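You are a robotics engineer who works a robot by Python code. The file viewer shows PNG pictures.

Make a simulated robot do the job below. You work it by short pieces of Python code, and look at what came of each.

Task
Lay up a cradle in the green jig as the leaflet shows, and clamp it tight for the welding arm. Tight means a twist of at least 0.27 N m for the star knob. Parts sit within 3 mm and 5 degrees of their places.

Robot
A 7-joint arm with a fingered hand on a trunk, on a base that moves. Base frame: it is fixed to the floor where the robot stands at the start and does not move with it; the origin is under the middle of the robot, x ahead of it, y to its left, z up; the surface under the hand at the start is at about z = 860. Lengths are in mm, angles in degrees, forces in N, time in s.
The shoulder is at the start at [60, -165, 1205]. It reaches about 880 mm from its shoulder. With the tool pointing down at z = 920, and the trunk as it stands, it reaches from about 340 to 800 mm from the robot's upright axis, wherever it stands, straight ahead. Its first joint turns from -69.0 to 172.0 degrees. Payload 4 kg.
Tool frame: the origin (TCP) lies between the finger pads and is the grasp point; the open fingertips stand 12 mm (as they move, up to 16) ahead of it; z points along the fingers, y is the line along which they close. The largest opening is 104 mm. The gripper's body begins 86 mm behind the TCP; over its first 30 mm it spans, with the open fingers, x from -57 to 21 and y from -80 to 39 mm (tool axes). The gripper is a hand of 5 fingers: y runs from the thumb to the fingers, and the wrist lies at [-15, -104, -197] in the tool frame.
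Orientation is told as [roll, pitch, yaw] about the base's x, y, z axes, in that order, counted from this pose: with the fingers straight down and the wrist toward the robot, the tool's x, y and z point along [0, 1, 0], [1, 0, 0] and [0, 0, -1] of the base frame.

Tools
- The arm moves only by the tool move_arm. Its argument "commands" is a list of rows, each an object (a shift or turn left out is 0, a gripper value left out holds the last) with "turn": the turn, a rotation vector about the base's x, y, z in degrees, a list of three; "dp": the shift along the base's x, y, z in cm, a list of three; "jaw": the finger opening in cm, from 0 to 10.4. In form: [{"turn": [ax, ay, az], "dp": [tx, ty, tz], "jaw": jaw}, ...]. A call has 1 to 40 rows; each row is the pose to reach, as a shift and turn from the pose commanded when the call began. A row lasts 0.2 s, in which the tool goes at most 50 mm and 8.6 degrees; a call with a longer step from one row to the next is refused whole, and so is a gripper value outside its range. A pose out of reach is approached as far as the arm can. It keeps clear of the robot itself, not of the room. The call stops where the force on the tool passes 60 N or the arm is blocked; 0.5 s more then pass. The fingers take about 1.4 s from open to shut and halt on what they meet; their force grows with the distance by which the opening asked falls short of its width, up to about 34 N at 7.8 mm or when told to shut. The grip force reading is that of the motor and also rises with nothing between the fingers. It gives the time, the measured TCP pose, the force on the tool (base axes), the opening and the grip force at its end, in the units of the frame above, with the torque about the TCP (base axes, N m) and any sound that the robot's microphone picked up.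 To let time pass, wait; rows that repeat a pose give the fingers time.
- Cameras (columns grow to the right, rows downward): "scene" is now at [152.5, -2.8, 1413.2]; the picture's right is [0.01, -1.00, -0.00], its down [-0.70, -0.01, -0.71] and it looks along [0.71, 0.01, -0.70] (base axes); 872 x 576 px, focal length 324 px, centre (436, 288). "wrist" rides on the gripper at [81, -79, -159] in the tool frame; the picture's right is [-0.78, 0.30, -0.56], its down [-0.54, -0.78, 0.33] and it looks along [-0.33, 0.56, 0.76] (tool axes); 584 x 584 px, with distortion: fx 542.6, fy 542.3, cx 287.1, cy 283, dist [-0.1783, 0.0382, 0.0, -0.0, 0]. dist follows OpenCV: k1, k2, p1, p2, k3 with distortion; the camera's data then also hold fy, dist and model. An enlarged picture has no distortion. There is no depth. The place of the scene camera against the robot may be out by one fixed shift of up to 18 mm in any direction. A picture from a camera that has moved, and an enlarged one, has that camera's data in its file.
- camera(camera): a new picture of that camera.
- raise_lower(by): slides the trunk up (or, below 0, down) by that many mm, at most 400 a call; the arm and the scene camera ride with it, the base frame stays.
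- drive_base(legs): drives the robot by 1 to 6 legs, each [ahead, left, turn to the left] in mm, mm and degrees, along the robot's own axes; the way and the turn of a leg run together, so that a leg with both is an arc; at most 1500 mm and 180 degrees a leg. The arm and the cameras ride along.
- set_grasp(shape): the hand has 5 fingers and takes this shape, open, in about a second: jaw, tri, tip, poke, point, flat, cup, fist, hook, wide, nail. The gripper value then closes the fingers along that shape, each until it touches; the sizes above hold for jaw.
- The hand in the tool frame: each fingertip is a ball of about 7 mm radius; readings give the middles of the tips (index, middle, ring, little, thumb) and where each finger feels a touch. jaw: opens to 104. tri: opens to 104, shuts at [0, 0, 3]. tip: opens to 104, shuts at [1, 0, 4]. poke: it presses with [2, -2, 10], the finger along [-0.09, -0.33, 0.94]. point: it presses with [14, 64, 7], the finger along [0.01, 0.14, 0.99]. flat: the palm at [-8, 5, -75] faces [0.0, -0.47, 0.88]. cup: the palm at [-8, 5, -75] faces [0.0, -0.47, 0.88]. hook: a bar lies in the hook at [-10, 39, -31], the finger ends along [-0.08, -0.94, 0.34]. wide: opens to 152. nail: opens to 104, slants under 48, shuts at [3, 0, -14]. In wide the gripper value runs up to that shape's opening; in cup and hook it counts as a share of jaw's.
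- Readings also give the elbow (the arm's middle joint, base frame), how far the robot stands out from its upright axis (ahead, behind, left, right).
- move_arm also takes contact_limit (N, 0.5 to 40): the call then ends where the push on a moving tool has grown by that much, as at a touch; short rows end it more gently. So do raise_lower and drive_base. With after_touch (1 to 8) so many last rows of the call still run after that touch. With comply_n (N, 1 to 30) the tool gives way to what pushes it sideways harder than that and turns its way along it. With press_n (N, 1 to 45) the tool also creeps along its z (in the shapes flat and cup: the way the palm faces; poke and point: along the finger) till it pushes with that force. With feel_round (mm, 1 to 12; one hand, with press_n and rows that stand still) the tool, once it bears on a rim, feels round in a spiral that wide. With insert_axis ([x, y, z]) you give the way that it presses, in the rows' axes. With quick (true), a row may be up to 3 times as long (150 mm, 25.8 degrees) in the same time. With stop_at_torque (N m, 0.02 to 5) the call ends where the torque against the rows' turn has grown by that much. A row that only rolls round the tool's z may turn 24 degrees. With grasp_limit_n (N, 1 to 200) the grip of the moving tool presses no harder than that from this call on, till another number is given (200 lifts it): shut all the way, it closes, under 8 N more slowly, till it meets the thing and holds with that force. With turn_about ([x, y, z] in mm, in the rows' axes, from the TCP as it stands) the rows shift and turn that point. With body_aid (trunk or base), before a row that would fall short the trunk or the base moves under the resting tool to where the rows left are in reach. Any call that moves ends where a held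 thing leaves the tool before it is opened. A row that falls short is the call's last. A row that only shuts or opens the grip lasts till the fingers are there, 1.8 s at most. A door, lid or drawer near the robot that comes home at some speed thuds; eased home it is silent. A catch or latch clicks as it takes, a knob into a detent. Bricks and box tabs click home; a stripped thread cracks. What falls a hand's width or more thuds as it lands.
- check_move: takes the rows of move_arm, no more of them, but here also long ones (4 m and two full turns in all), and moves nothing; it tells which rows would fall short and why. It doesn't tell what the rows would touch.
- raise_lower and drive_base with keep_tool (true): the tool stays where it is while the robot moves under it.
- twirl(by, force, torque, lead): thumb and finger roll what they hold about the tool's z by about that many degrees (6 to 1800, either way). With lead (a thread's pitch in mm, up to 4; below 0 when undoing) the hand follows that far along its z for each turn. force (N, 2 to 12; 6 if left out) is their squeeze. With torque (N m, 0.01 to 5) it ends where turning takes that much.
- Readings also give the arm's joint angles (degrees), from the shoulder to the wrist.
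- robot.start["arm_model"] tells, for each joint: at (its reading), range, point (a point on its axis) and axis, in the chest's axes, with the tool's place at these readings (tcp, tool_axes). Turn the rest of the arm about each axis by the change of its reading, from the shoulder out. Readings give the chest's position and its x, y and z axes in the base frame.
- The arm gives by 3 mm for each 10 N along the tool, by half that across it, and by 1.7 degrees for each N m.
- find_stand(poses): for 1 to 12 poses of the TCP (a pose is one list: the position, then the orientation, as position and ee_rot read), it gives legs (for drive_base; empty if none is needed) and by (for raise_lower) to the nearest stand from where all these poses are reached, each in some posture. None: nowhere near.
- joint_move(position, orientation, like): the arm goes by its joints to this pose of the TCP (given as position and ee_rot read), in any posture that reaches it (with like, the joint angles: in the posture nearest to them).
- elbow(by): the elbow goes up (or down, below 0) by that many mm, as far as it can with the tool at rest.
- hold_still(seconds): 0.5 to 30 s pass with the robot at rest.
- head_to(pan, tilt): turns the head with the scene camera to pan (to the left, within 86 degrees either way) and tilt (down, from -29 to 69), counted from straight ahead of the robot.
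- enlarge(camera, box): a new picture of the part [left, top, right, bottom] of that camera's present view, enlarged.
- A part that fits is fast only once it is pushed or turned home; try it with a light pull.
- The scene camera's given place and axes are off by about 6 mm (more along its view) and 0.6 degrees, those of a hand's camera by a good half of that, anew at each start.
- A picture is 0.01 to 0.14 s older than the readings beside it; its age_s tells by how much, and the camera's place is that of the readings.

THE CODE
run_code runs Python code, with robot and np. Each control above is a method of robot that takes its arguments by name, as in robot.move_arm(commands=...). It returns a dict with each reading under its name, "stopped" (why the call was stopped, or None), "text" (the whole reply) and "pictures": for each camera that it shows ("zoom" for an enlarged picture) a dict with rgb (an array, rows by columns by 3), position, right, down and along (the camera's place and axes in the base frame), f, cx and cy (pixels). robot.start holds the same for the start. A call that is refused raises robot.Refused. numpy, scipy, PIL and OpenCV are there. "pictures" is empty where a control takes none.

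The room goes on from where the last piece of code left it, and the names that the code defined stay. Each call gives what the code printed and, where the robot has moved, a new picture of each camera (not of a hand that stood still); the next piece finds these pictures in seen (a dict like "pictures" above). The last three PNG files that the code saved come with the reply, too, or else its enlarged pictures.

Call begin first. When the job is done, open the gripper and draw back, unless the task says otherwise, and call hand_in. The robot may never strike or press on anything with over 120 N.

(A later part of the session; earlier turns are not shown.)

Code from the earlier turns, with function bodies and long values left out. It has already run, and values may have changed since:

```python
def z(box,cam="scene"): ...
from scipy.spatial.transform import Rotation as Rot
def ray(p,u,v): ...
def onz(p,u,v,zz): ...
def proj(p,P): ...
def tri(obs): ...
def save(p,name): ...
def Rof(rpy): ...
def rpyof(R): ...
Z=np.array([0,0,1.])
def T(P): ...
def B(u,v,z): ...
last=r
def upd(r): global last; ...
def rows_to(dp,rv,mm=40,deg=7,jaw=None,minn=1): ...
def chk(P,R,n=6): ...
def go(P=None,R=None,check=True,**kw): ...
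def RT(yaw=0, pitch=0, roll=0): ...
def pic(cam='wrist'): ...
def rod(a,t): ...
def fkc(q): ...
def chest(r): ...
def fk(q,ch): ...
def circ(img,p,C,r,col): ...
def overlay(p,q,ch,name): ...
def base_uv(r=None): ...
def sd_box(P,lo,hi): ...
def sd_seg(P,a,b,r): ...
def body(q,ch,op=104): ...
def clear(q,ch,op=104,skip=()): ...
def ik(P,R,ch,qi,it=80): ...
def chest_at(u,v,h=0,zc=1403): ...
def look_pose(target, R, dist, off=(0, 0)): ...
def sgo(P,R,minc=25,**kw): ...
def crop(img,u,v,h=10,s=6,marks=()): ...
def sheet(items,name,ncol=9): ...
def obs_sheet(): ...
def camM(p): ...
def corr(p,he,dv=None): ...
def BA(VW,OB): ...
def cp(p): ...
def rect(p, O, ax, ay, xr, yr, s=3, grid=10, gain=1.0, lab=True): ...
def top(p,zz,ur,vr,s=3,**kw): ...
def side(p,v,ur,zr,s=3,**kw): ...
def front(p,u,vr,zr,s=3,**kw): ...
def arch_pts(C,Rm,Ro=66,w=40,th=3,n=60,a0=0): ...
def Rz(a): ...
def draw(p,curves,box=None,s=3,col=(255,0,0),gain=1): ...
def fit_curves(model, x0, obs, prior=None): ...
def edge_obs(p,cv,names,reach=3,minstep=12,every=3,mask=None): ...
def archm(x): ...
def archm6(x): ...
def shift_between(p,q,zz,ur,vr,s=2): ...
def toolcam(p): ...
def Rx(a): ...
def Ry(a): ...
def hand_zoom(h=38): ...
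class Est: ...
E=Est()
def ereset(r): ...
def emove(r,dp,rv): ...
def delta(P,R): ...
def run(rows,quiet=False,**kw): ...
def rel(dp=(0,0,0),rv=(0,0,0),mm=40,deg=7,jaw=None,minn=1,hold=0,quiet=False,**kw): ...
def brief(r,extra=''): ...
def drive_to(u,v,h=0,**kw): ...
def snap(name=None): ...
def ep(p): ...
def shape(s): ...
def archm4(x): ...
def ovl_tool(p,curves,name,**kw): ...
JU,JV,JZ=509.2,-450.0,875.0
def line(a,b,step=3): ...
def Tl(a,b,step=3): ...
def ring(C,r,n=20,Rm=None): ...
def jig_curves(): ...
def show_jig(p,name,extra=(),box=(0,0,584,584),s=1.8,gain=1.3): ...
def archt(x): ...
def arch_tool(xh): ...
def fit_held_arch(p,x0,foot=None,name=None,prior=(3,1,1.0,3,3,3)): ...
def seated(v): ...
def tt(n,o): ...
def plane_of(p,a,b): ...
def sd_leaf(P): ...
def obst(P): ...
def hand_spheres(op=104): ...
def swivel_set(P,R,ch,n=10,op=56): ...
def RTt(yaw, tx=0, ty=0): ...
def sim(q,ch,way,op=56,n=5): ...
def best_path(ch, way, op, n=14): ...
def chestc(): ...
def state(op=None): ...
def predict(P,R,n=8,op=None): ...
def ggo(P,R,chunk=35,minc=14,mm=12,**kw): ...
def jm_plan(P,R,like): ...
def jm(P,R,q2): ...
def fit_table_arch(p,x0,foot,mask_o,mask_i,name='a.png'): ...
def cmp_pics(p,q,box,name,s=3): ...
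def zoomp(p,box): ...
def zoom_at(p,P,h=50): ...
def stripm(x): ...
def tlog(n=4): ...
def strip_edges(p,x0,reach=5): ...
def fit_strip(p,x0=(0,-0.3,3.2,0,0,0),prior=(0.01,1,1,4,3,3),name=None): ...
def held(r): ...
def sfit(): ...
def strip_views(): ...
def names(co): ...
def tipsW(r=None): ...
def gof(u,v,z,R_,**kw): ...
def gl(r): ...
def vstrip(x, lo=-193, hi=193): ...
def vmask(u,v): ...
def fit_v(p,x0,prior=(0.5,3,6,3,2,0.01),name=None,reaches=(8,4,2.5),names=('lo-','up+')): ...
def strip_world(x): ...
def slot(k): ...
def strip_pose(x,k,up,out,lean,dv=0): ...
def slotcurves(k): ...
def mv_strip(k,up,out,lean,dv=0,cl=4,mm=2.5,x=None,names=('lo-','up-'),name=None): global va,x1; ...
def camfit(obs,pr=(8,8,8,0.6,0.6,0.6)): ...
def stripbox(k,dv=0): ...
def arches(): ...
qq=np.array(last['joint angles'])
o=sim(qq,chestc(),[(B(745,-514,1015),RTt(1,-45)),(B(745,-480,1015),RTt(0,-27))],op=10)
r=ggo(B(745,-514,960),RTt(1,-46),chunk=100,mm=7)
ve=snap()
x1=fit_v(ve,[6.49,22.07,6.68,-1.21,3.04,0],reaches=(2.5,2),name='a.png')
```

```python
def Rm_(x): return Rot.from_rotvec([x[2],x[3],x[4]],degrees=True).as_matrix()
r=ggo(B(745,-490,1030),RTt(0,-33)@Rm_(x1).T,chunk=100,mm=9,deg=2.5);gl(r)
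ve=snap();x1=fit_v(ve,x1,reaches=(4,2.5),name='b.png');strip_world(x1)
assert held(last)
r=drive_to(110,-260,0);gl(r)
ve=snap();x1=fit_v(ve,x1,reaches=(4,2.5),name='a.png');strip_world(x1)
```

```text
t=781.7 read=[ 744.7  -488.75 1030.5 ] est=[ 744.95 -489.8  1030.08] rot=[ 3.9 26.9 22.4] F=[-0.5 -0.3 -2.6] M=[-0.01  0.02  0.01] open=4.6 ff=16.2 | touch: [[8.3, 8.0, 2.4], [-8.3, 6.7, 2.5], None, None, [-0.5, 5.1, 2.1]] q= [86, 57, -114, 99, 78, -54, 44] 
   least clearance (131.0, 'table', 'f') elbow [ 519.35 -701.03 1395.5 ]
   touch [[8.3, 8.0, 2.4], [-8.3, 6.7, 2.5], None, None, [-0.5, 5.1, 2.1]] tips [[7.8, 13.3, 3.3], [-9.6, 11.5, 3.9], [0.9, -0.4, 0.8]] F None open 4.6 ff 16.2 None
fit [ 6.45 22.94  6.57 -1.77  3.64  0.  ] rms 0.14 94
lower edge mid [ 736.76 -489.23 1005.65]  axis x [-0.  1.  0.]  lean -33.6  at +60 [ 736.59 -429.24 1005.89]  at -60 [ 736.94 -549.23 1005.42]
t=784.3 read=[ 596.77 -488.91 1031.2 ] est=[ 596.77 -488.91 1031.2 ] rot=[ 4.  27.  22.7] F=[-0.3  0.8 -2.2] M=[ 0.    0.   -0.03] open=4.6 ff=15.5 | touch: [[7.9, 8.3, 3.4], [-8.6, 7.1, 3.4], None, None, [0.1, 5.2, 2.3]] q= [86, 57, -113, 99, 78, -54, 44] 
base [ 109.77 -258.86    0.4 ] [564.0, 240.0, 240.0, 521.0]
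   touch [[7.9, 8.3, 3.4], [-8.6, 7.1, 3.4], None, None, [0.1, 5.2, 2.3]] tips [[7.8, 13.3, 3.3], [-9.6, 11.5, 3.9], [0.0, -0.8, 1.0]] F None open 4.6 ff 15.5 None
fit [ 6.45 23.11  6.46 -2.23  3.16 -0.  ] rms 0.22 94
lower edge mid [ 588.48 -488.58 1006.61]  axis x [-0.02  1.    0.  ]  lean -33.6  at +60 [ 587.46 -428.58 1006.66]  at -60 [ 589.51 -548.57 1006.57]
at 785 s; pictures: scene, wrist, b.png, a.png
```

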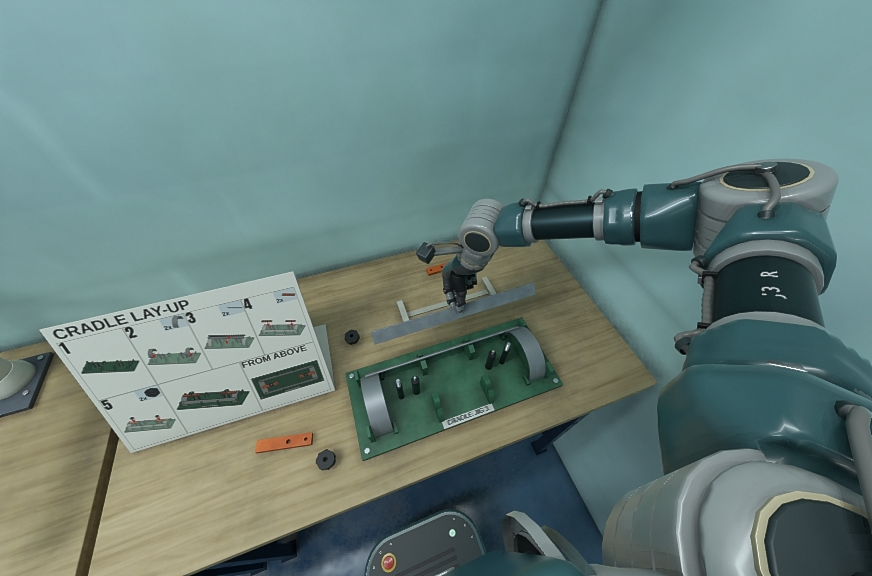

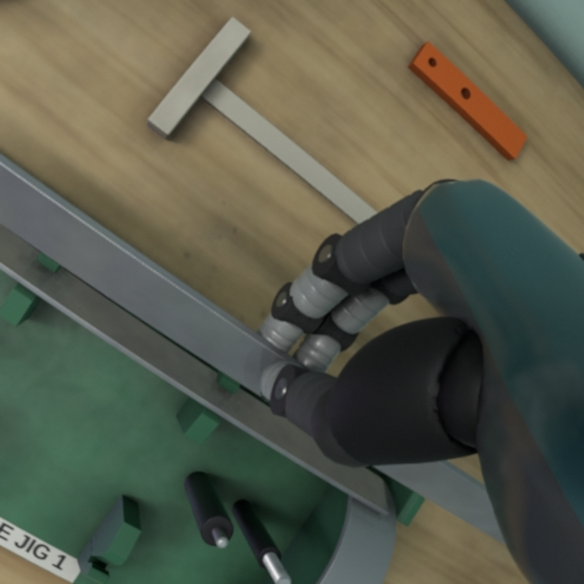

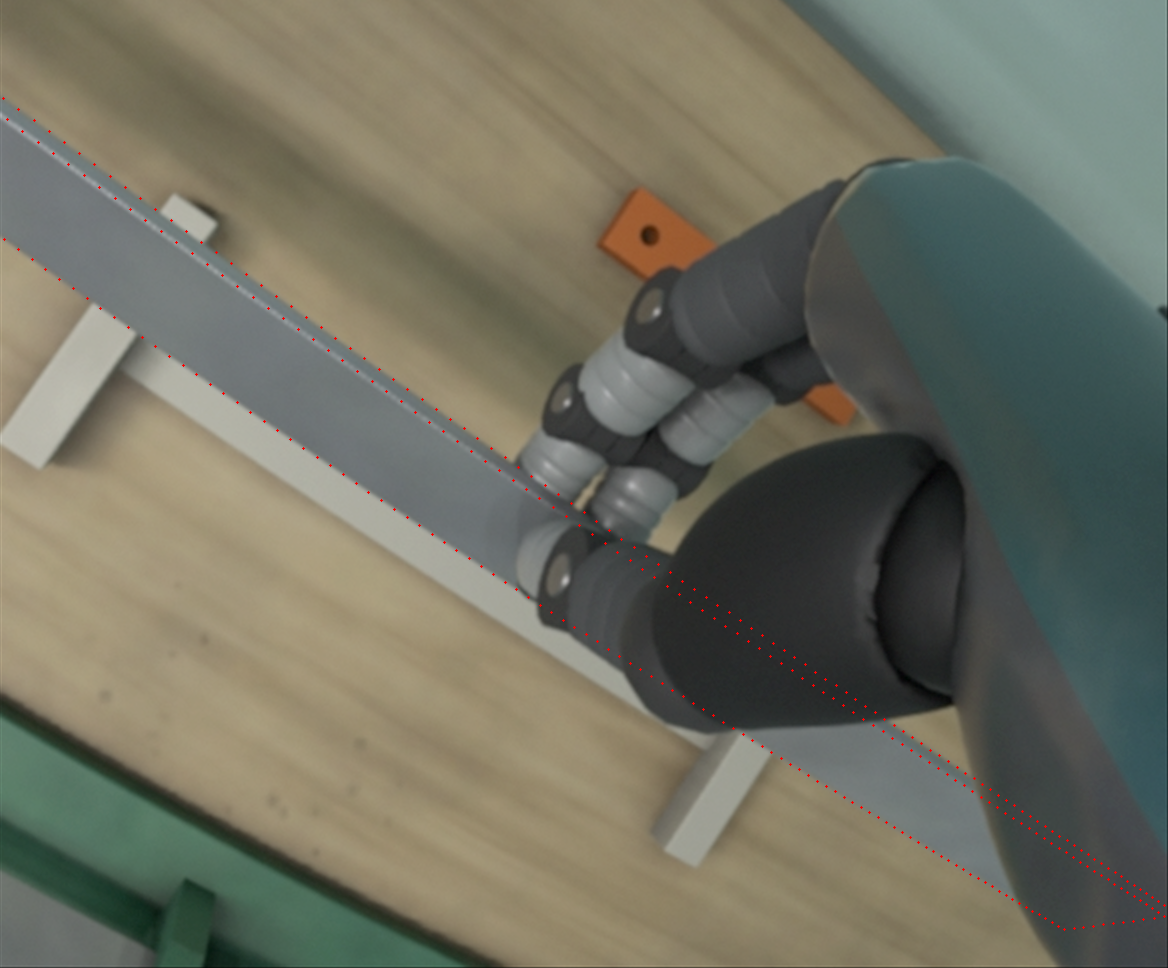

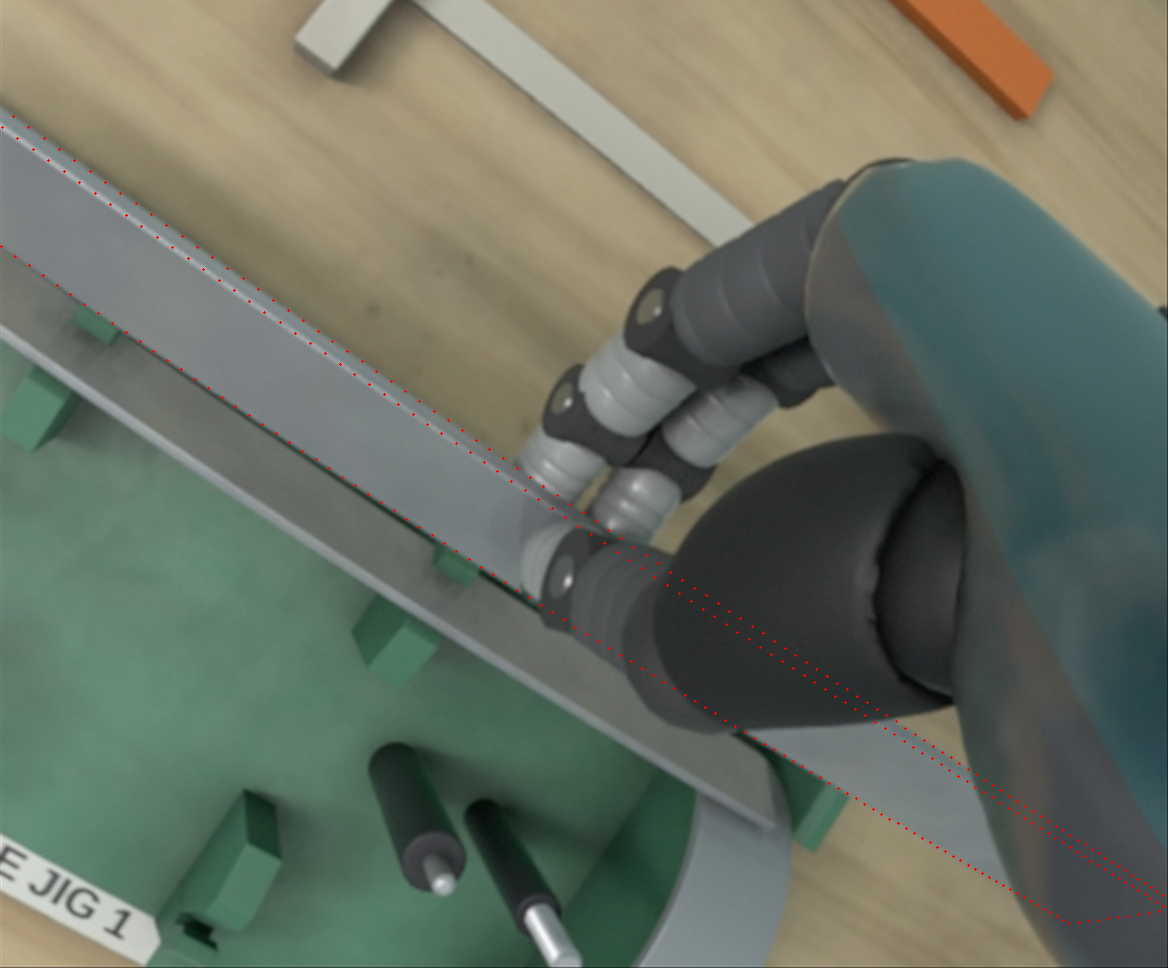

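```python
xp=x1.copy()
Pt,Rt=strip_pose(xp,-1,26,12,29);print(T(Pt),rpyof(Rt))
Pu=Pt.copy();Pu[2]=1030
r=ggo(Pu,Rt,chunk=200,mm=12,deg=2.5)
r=go(Pt+Z*25,Rt,mm=10)
r=go(Pt,Rt,mm=5,contact_limit=4);gl(r)
va=snap();x1=fit_v(va,xp,reaches=(4,2.5));strip_world(x1)
cv=vstrip(x1,hi=120)
show_jig(ep(va),'a.png',extra=slotcurves(-1)+[E.P+cv[k]@E.R.T for k in('lo-','up+')],s=2)
```

```text
[ 451.55 -450.45  951.92] [ 3.66 22.44 21.58]
t=787.9 read=[ 449.63 -450.67 1033.1 ] est=[ 450.49 -450.58 1031.72] rot=[ 3.8 22.7 21.5] F=[ 0.9 -0.2 -3.9] M=[-0.03 -0.03  0.01] open=4.6 ff=15.9 | touch: [[8.6, 7.9, 2.7], [-8.0, 6.8, 2.7], None, None, [-1.5, 4.4, 1.8]] q= [81, 70, -116, 131, 50, -59, 73] 
   least clearance (106.0, 'side', 'upper') elbow [ 301.62 -738.03 1388.6 ]
t=789.6 read=[ 451.62 -449.44  977.9 ] est=[ 451.57 -450.07  977.28] rot=[ 3.8 22.4 21.6] F=[ 0.1 -0.2 -2.5] M=[-0.03 -0.04 -0.03] open=4.6 ff=15.9 | touch: [[8.1, 8.2, 3.7], [-8.1, 7.7, 3.0], None, None, [-0.3, 4.9, 1.7]] q= [75, 66, -119, 125, 42, -53, 77] 
t=791.2 read=[ 451.34 -451.56  951.2 ] est=[ 451.49 -450.76  951.72] rot=[ 3.7 22.4 21.6] F=[ 0.  -0.4 -2.3] M=[-0.02  0.01  0.  ] open=4.6 ff=16.4 | touch: [[8.0, 8.6, 2.9], [-9.3, 6.6, 2.2], None, None, [-0.5, 4.9, 2.3]] q= [71, 64, -119, 121, 38, -50, 79] 
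   touch [[8.0, 8.6, 2.9], [-9.3, 6.6, 2.2], None, None, [-0.5, 4.9, 2.3]] tips [[7.8, 13.3, 3.3], [-9.6, 11.5, 3.9], [0.0, -0.8, 1.0]] F None open 4.6 ff 16.4 None
fit [ 6.44 23.32  6.71 -1.64  1.66 -0.  ] rms 0.19 84
lower edge mid [ 445.01 -450.1   926.42]  axis x [-0.02  1.    0.02]  lean -29.2  at +60 [ 443.86 -390.12  927.67]  at -60 [ 446.16 -510.08  925.17]
at 792 s; pictures: scene, wrist, a.png
```

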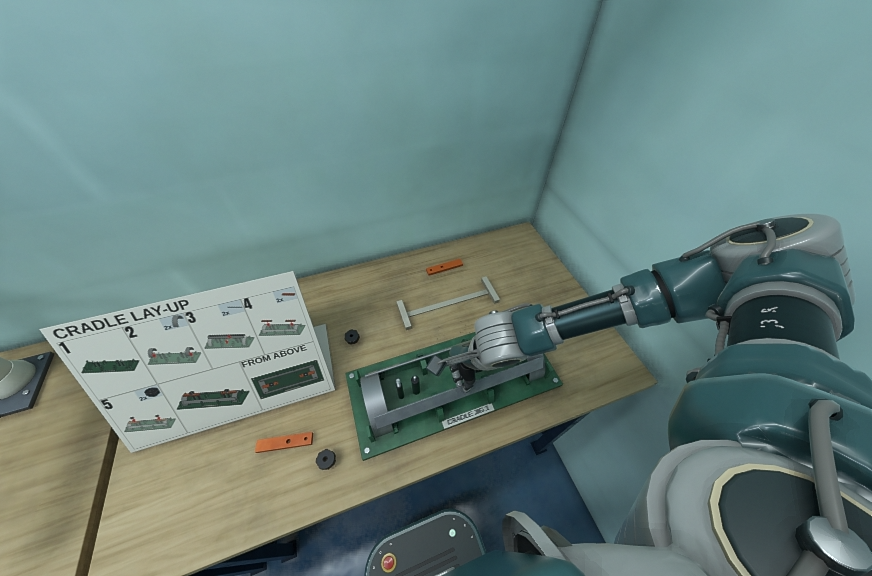

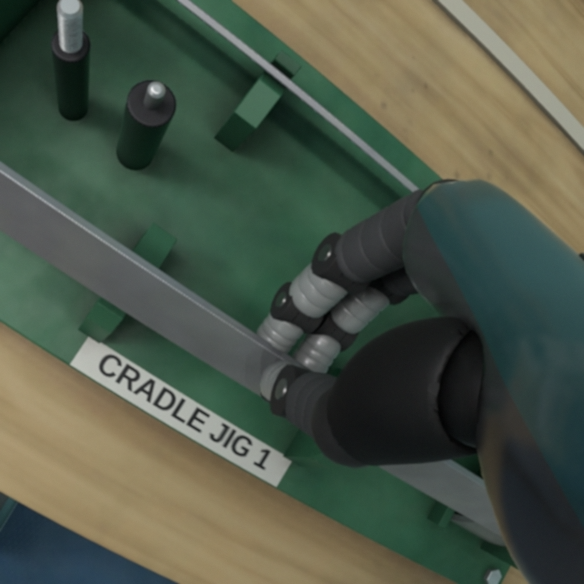

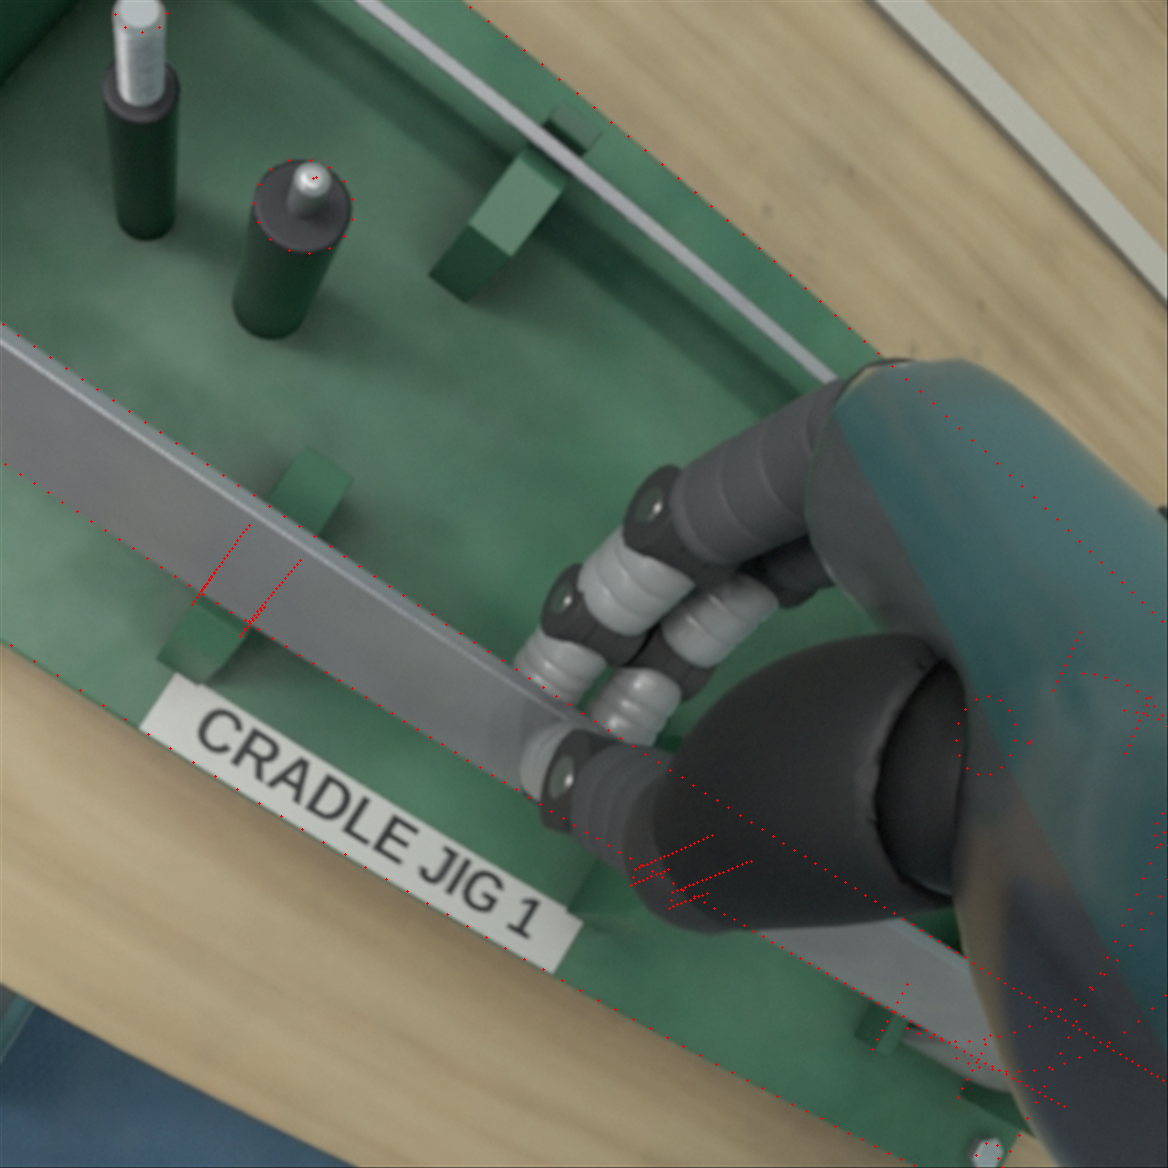

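```python
xp=x1.copy()
NM=('lo-','up+')
r=mv_strip(-1,19.5,4,29,names=NM);xp=x1.copy()
r=mv_strip(-1,19,1,29,names=NM)
r=mv_strip(-1,19,-0.5,29,names=NM)
r=mv_strip(-1,19,-1.7,29,names=NM,name='a.png')
za=robot.enlarge(camera='scene',box=[350,375,440,460])['pictures']['zoom']
zb=robot.enlarge(camera='scene',box=[480,330,570,410])['pictures']['zoom']
save(np.hstack([za['rgb'],zb['rgb']]),'b.png')
```

```text
up 19.5 out 4 Fn 0.2 Fd 0.0 Fv -0.1 M [0.01, -0.03, 0.02] None
fit [ 6.44 23.34  6.57 -1.43  1.82  0.  ] rms 0.19 90
up 19 out 1 Fn -0.3 Fd 0.4 Fv 0.0 M [0.0, -0.01, 0.02] None
fit [ 6.44 23.37  6.69 -1.33  1.52  0.  ] rms 0.16 90
up 19 out -0.5 Fn 0.2 Fd 0.1 Fv 0.2 M [0.0, 0.0, -0.02] None
fit [ 6.44 23.38  6.6  -1.41  1.84  0.  ] rms 0.18 88
up 19 out -1.7 Fn 0.6 Fd 0.5 Fv -0.0 M [-0.01, 0.02, 0.02] None
fit [ 6.43 23.5   8.03 -1.44  2.06  0.  ] rms 0.14 87
at 796 s; pictures: scene, wrist, a.png, b.png
```

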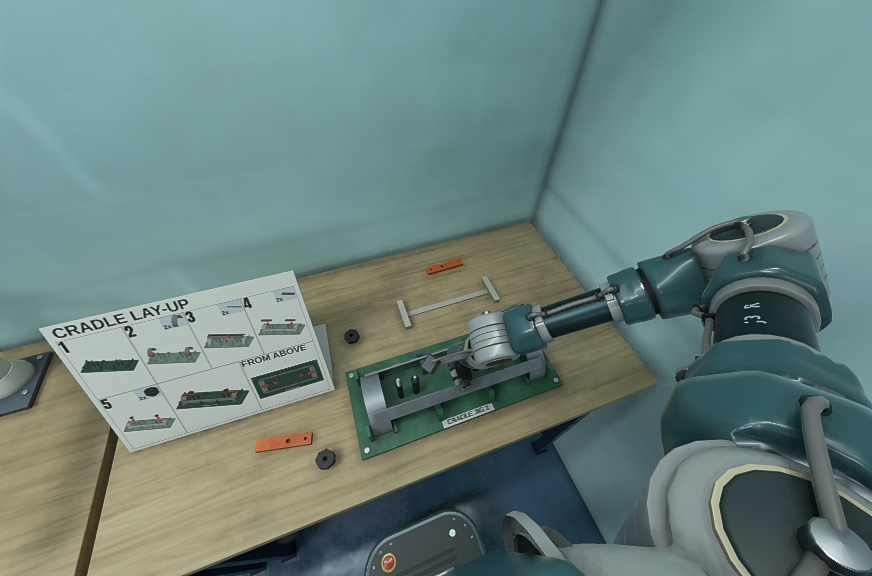

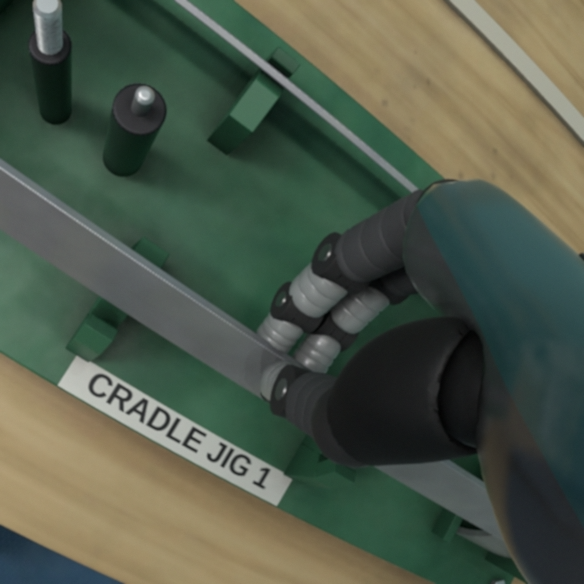

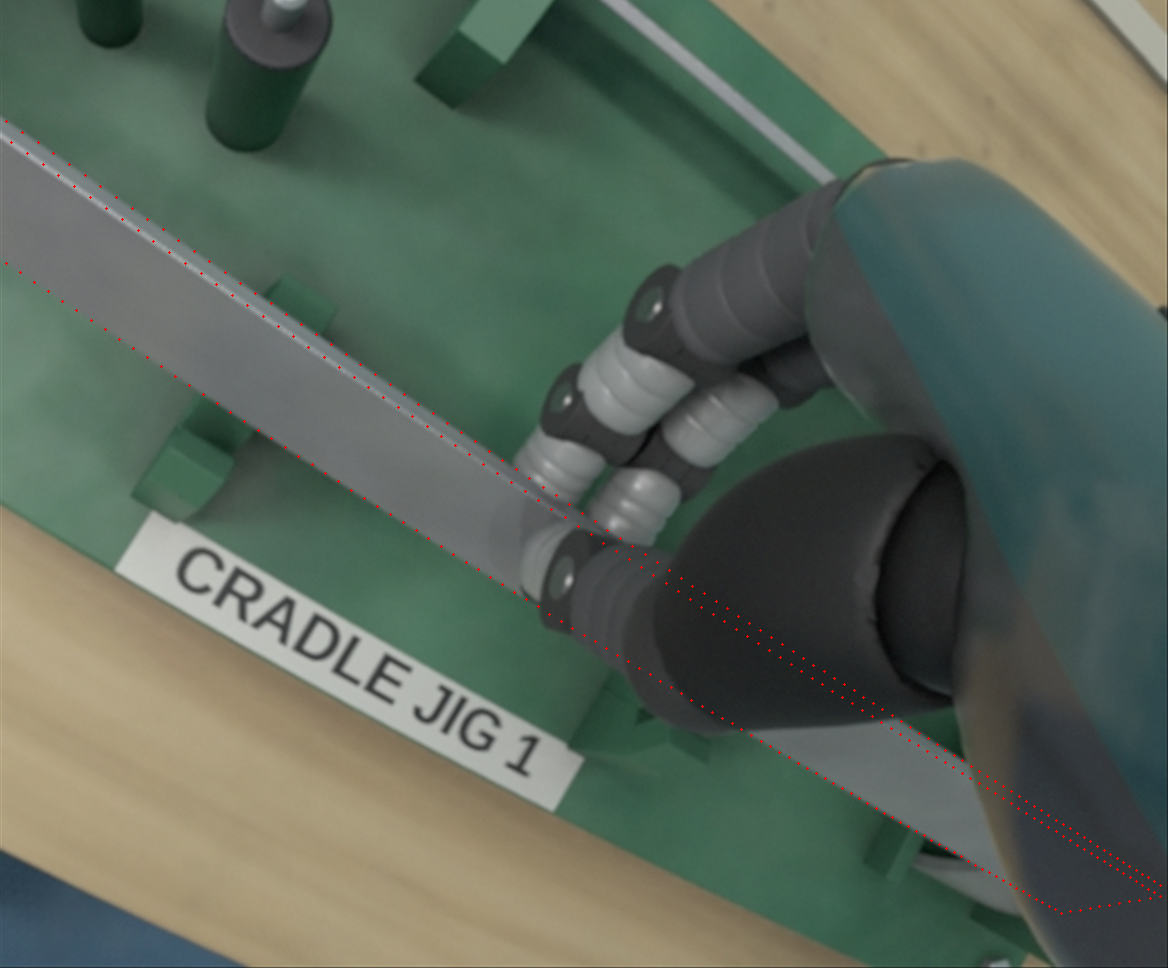

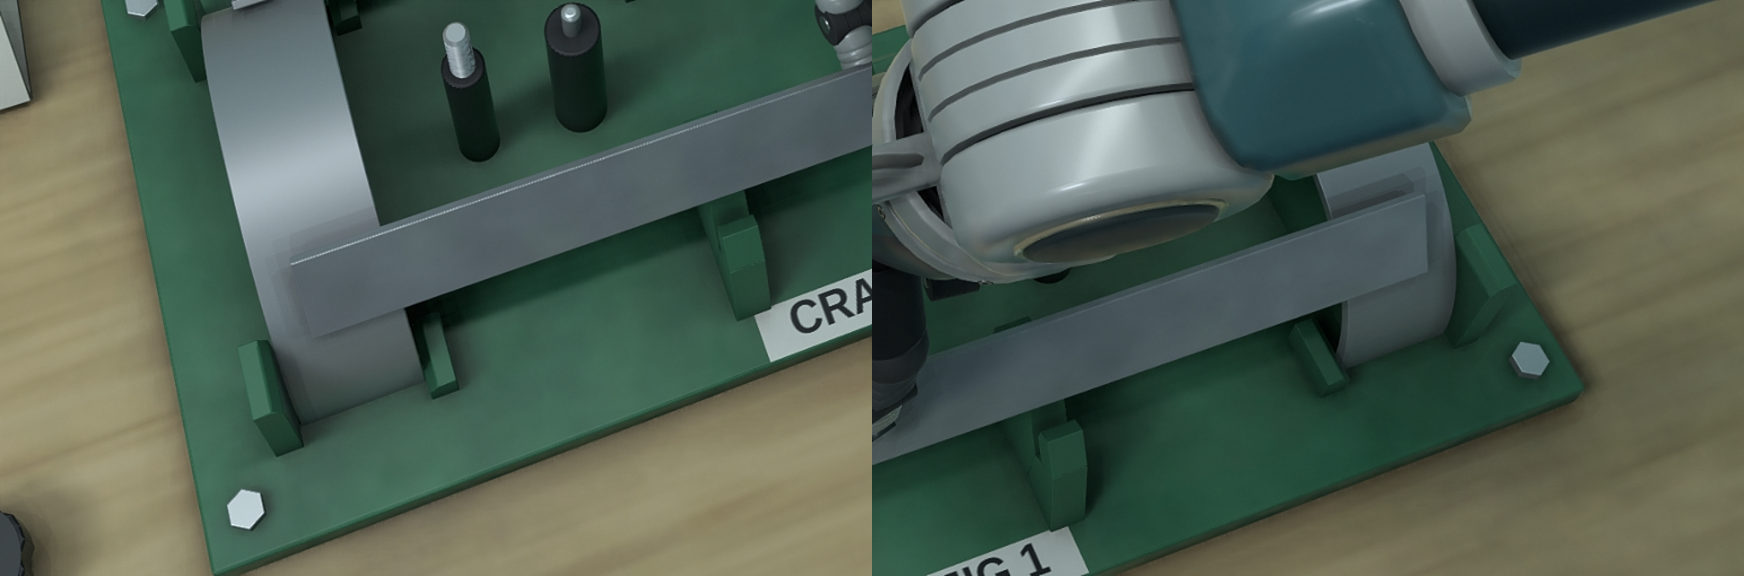

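```python
for up_ in (13,7,2,0,-1.5,-3):
    r=mv_strip(-1,up_,-1.9,29,mm=1.5 if up_>1 else 0.8,cl=4,names=NM)
    F=np.array(r.get('mean force',r['ft_force']))+[0,0,2.9]
    if r['stopped'] or F@slot(-1)[1]<-2.5: break
za=robot.enlarge(camera='scene',box=[350,375,440,460])['pictures']['zoom']
zb=robot.enlarge(camera='scene',box=[480,330,570,410])['pictures']['zoom']
save(np.hstack([za['rgb'],zb['rgb']]),'b.png')
```

```text
up 13 out -1.9 Fn 0.3 Fd -0.1 Fv 0.5 M [-0.05, 0.02, 0.03] None
fit [ 6.43 23.59  7.41 -1.23  2.05  0.  ] rms 0.16 90
up 7 out -1.9 Fn 0.8 Fd 0.3 Fv 0.5 M [0.02, -0.01, 0.0] None
fit [ 6.42 23.71  8.12 -1.34  2.16  0.  ] rms 0.19 93
up 2 out -1.9 Fn 1.3 Fd -0.1 Fv -0.5 M [0.03, 0.04, -0.01] None
fit [ 6.4  23.98  9.55 -1.13  2.22  0.  ] rms 0.18 90
up 0 out -1.9 Fn 1.2 Fd 0.5 Fv -0.0 M [0.01, -0.01, 0.0] None
fit [ 6.41 24.    8.47 -1.08  2.07  0.  ] rms 0.17 90
up -1.5 out -1.9 Fn 1.0 Fd -0.7 Fv 0.4 M [-0.03, 0.05, -0.01] None
fit [ 6.41 23.95  8.23 -1.29  1.95  0.  ] rms 0.19 91
up -3 out -1.9 Fn 1.1 Fd -2.3 Fv -0.6 M [0.01, 0.03, 0.0] None
fit [ 6.42 23.68  8.17 -1.99  1.96  0.  ] rms 0.2 87
at 804 s; pictures: scene, wrist, b.png
```

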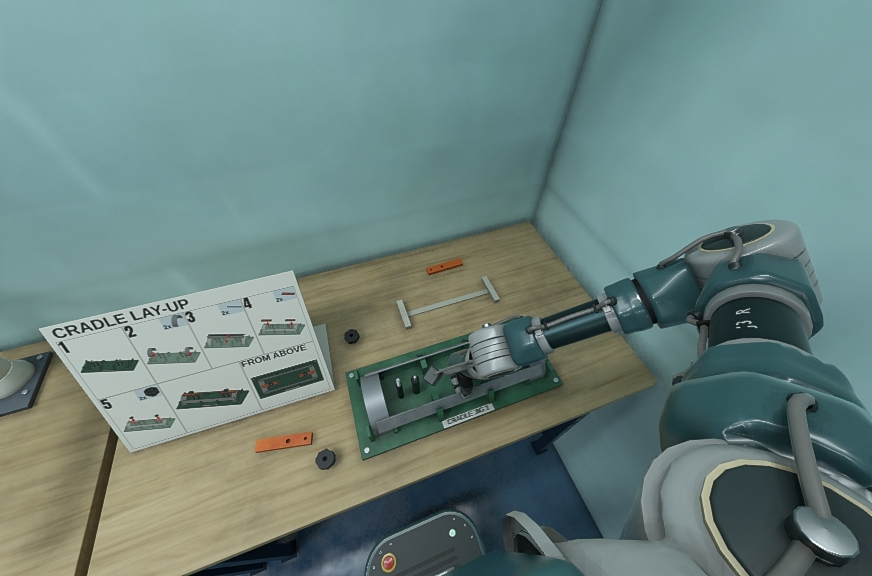

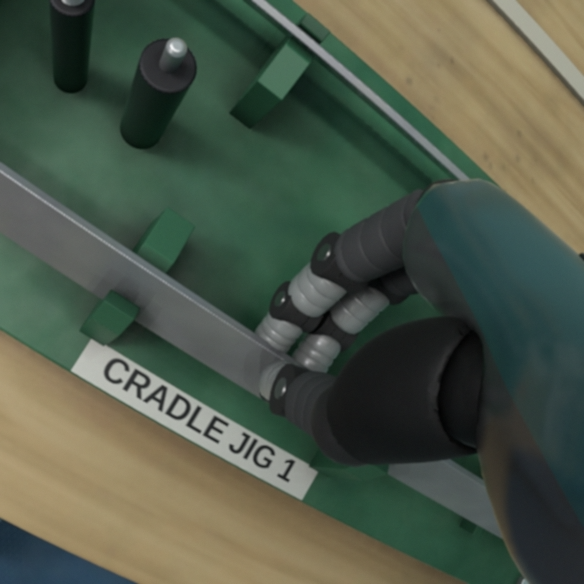

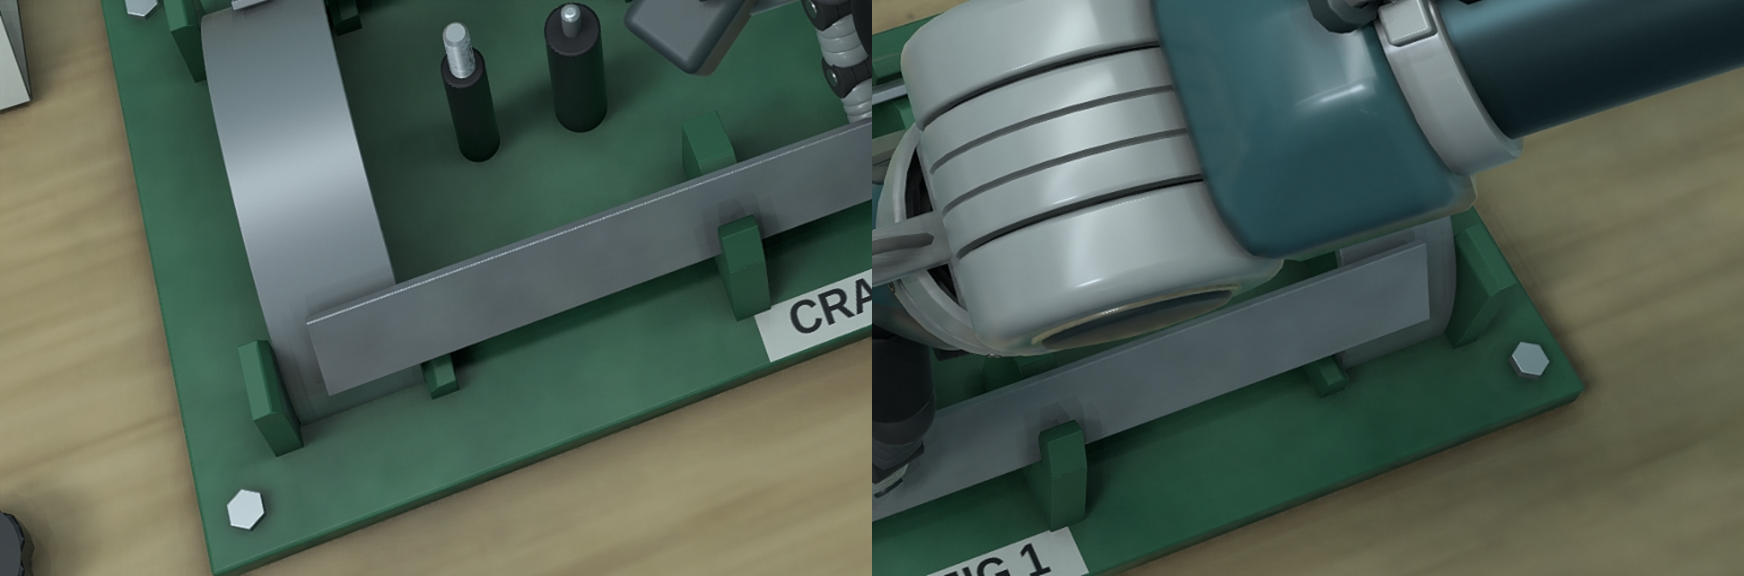

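```python
obs=[(za,B(JU,JV+127.8,969.3),(455,33)),(za,B(JU,JV+91.8,956.3),(570,13)),(za,B(JU-85.9,JV+225.6,879),(245.5,508)),
     (zb,B(JU-85.9,JV-225.6,879),(1530-872,358)),(zb,B(JU-99,JV-239,875),(1584-872,388))]
A=camfit(obs)
L0,d_,n_=slot(-1)
def onplane(p,u,v,O,n):
    a=onz(p,u,v,900);c=np.array(p['position']);t=((O-c)@n)/((a-c)@n);return c+(a-c)*t
for p_,uv in ((za,(307,323)),(za,(329,395)),(zb,(1426-872,244)),(zb,(1428-872,319))):
    Pp=onplane(A(p_),*uv,L0+n_*1.5,n_);print(T(Pp),'up',-(Pp-L0)@d_)
save(np.hstack([draw(A(za),stripbox(-1)+arches(),box=np.array([180,100,680,500]),s=2),draw(A(zb),stripbox(-1)+arches(),box=np.array([300,100,800,500]),s=2)]),'a.png')
```

```text
cam [ -1.66 -11.27   1.89  -0.54   0.06  -0.03] res [ 0.   0.4  0.2 -0.5 -0.1  0.   0.1  1.  -0.1 -0.9]
[ 455.85 -257.45  923.96] up 29.11839455955606
[ 440.77 -257.25  899.17] up 0.10142579803520516
[ 455.88 -642.45  924.02] up 29.18795146143945
[ 440.8  -641.67  899.21] up 0.14824913703354825
at 804 s; pictures: a.png
```

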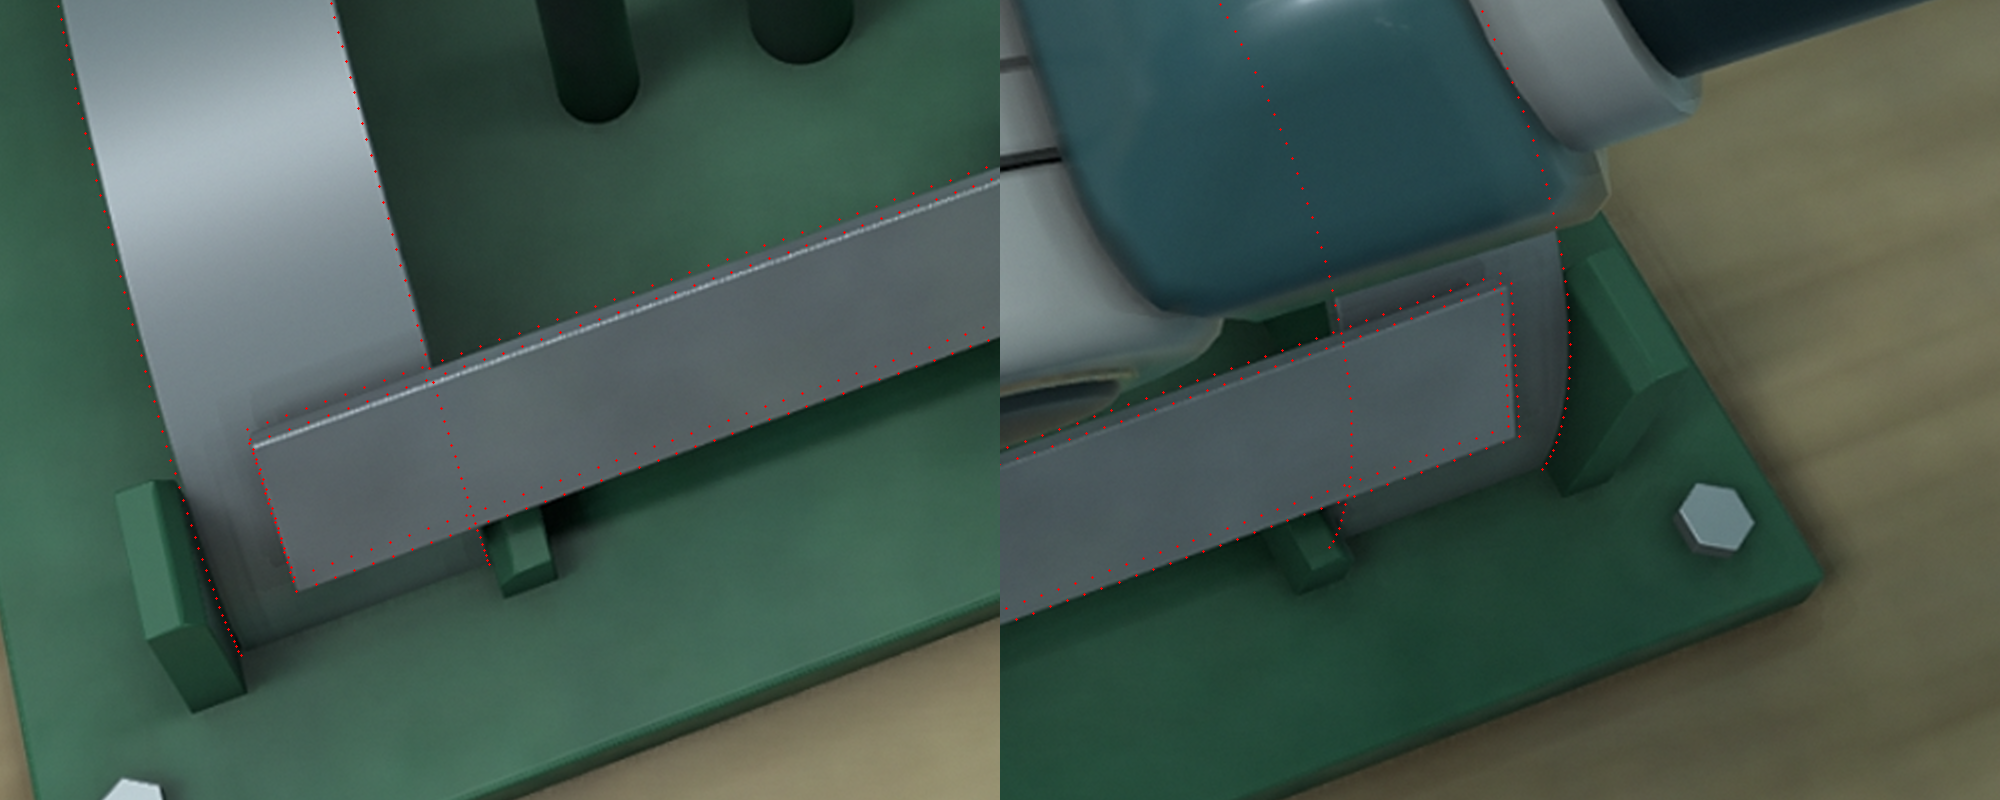

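```python
r=rel(n_*0.5,mm=1,hold=2,jaw=0,grasp_limit_n=5,quiet=True);gl(r)
r=rel((0,0,0),jaw=26,hold=4,quiet=True);gl(r)
r=rel(-d_*30,mm=6,contact_limit=5,quiet=True);gl(r)
r=ggo(B(480,-450,1050),RTt(0,-20),chunk=80,mm=25)
vb=snap()
show_jig(ep(vb),'a.png',extra=stripbox(1)+stripbox(-1),s=2)
```

```text
touch [[8.3, 8.2, 2.0], [-9.1, 7.2, 3.3], None, None, [-0.1, 4.1, 2.1]] tips [[8.0, 12.9, 4.7], [-8.7, 13.1, 4.3], [0.1, -2.3, 2.3]] F [0.14, -0.58, -0.45] open 4.9 ff 5.6 None
   touch None tips [[8.9, 19.3, 4.4], [-8.8, 20.4, 4.0], [0.9, -21.8, 3.3]] F [0.21, 0.03, 0.22] open 27.5 ff 0.1 None
   touch None tips [[8.9, 19.3, 4.4], [-8.8, 20.4, 4.0], [0.9, -21.8, 3.3]] F None open 27.5 ff 0.1 None
t=810.9 read=[ 480.53 -451.2  1050.2 ] est=[ 480.08 -450.19 1050.03] rot=[ 0.1 19.9 18.6] F=[0.4 0.4 0.2] M=[0.01 0.01 0.02] open=27.5 ff=0.1 q= [85, 67, -116, 130, 50, -63, 75] 
   least clearance (115.0, 'side', 'upper') elbow [ 318.7  -728.73 1396.4 ]
at 811 s; pictures: scene, wrist, a.png
```

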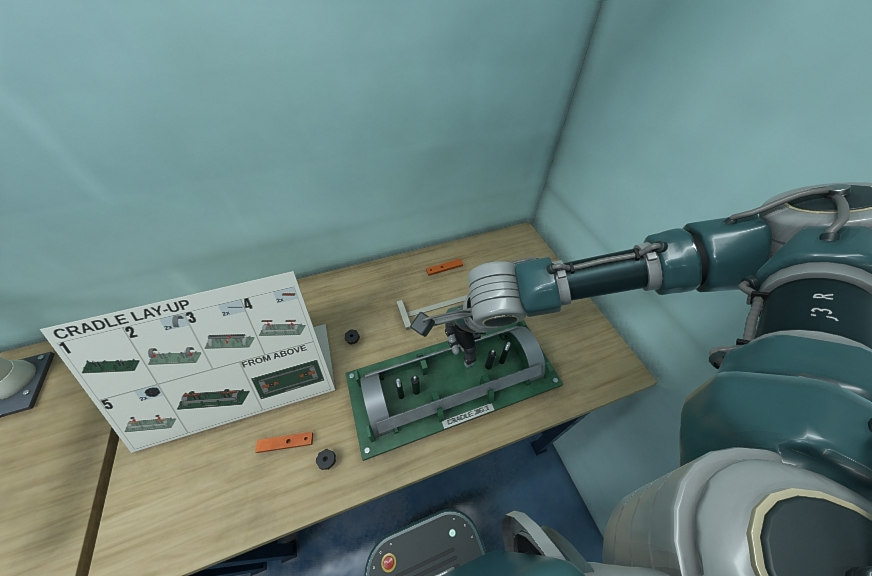

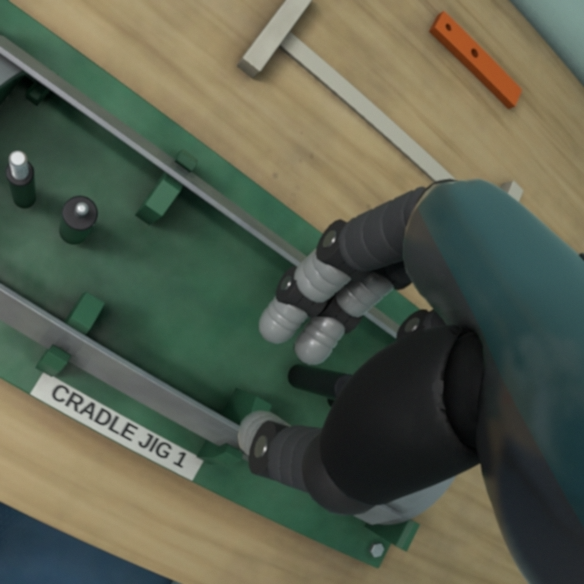

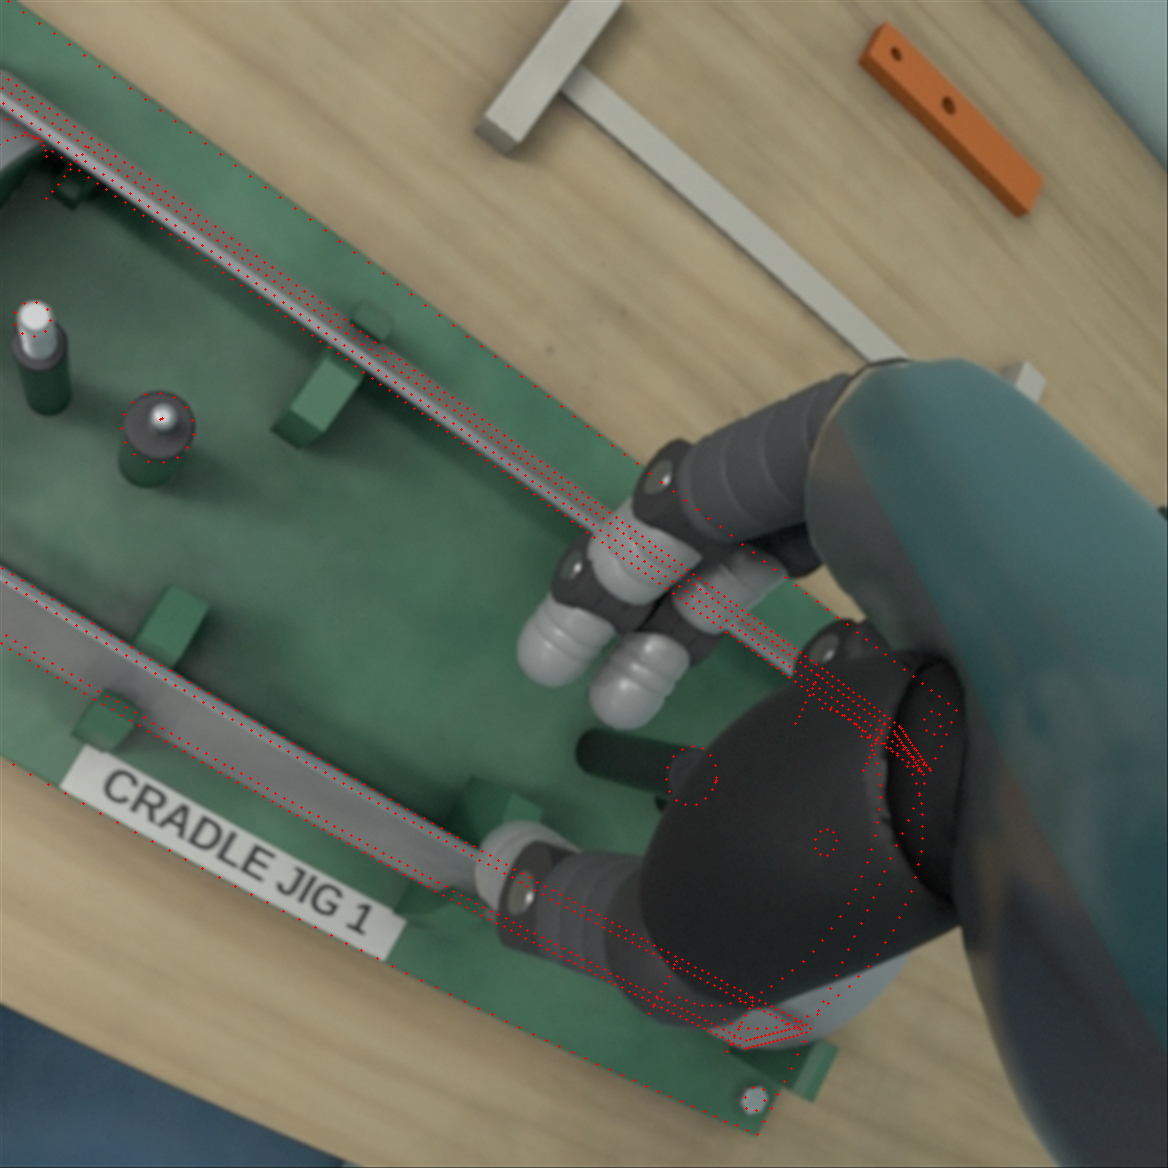

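```python
z1=robot.enlarge(camera='scene',box=[150,300,340,425])['pictures']['zoom'];save(z1,'a.png')
z2=robot.enlarge(camera='scene',box=[245,345,330,405])['pictures']['zoom'];save(z2,'b.png')
z3=robot.enlarge(camera='scene',box=[245,410,355,480])['pictures']['zoom'];save(z3,'c.png')
```

```text
at 811 s; pictures: a.png, b.png, c.png
```

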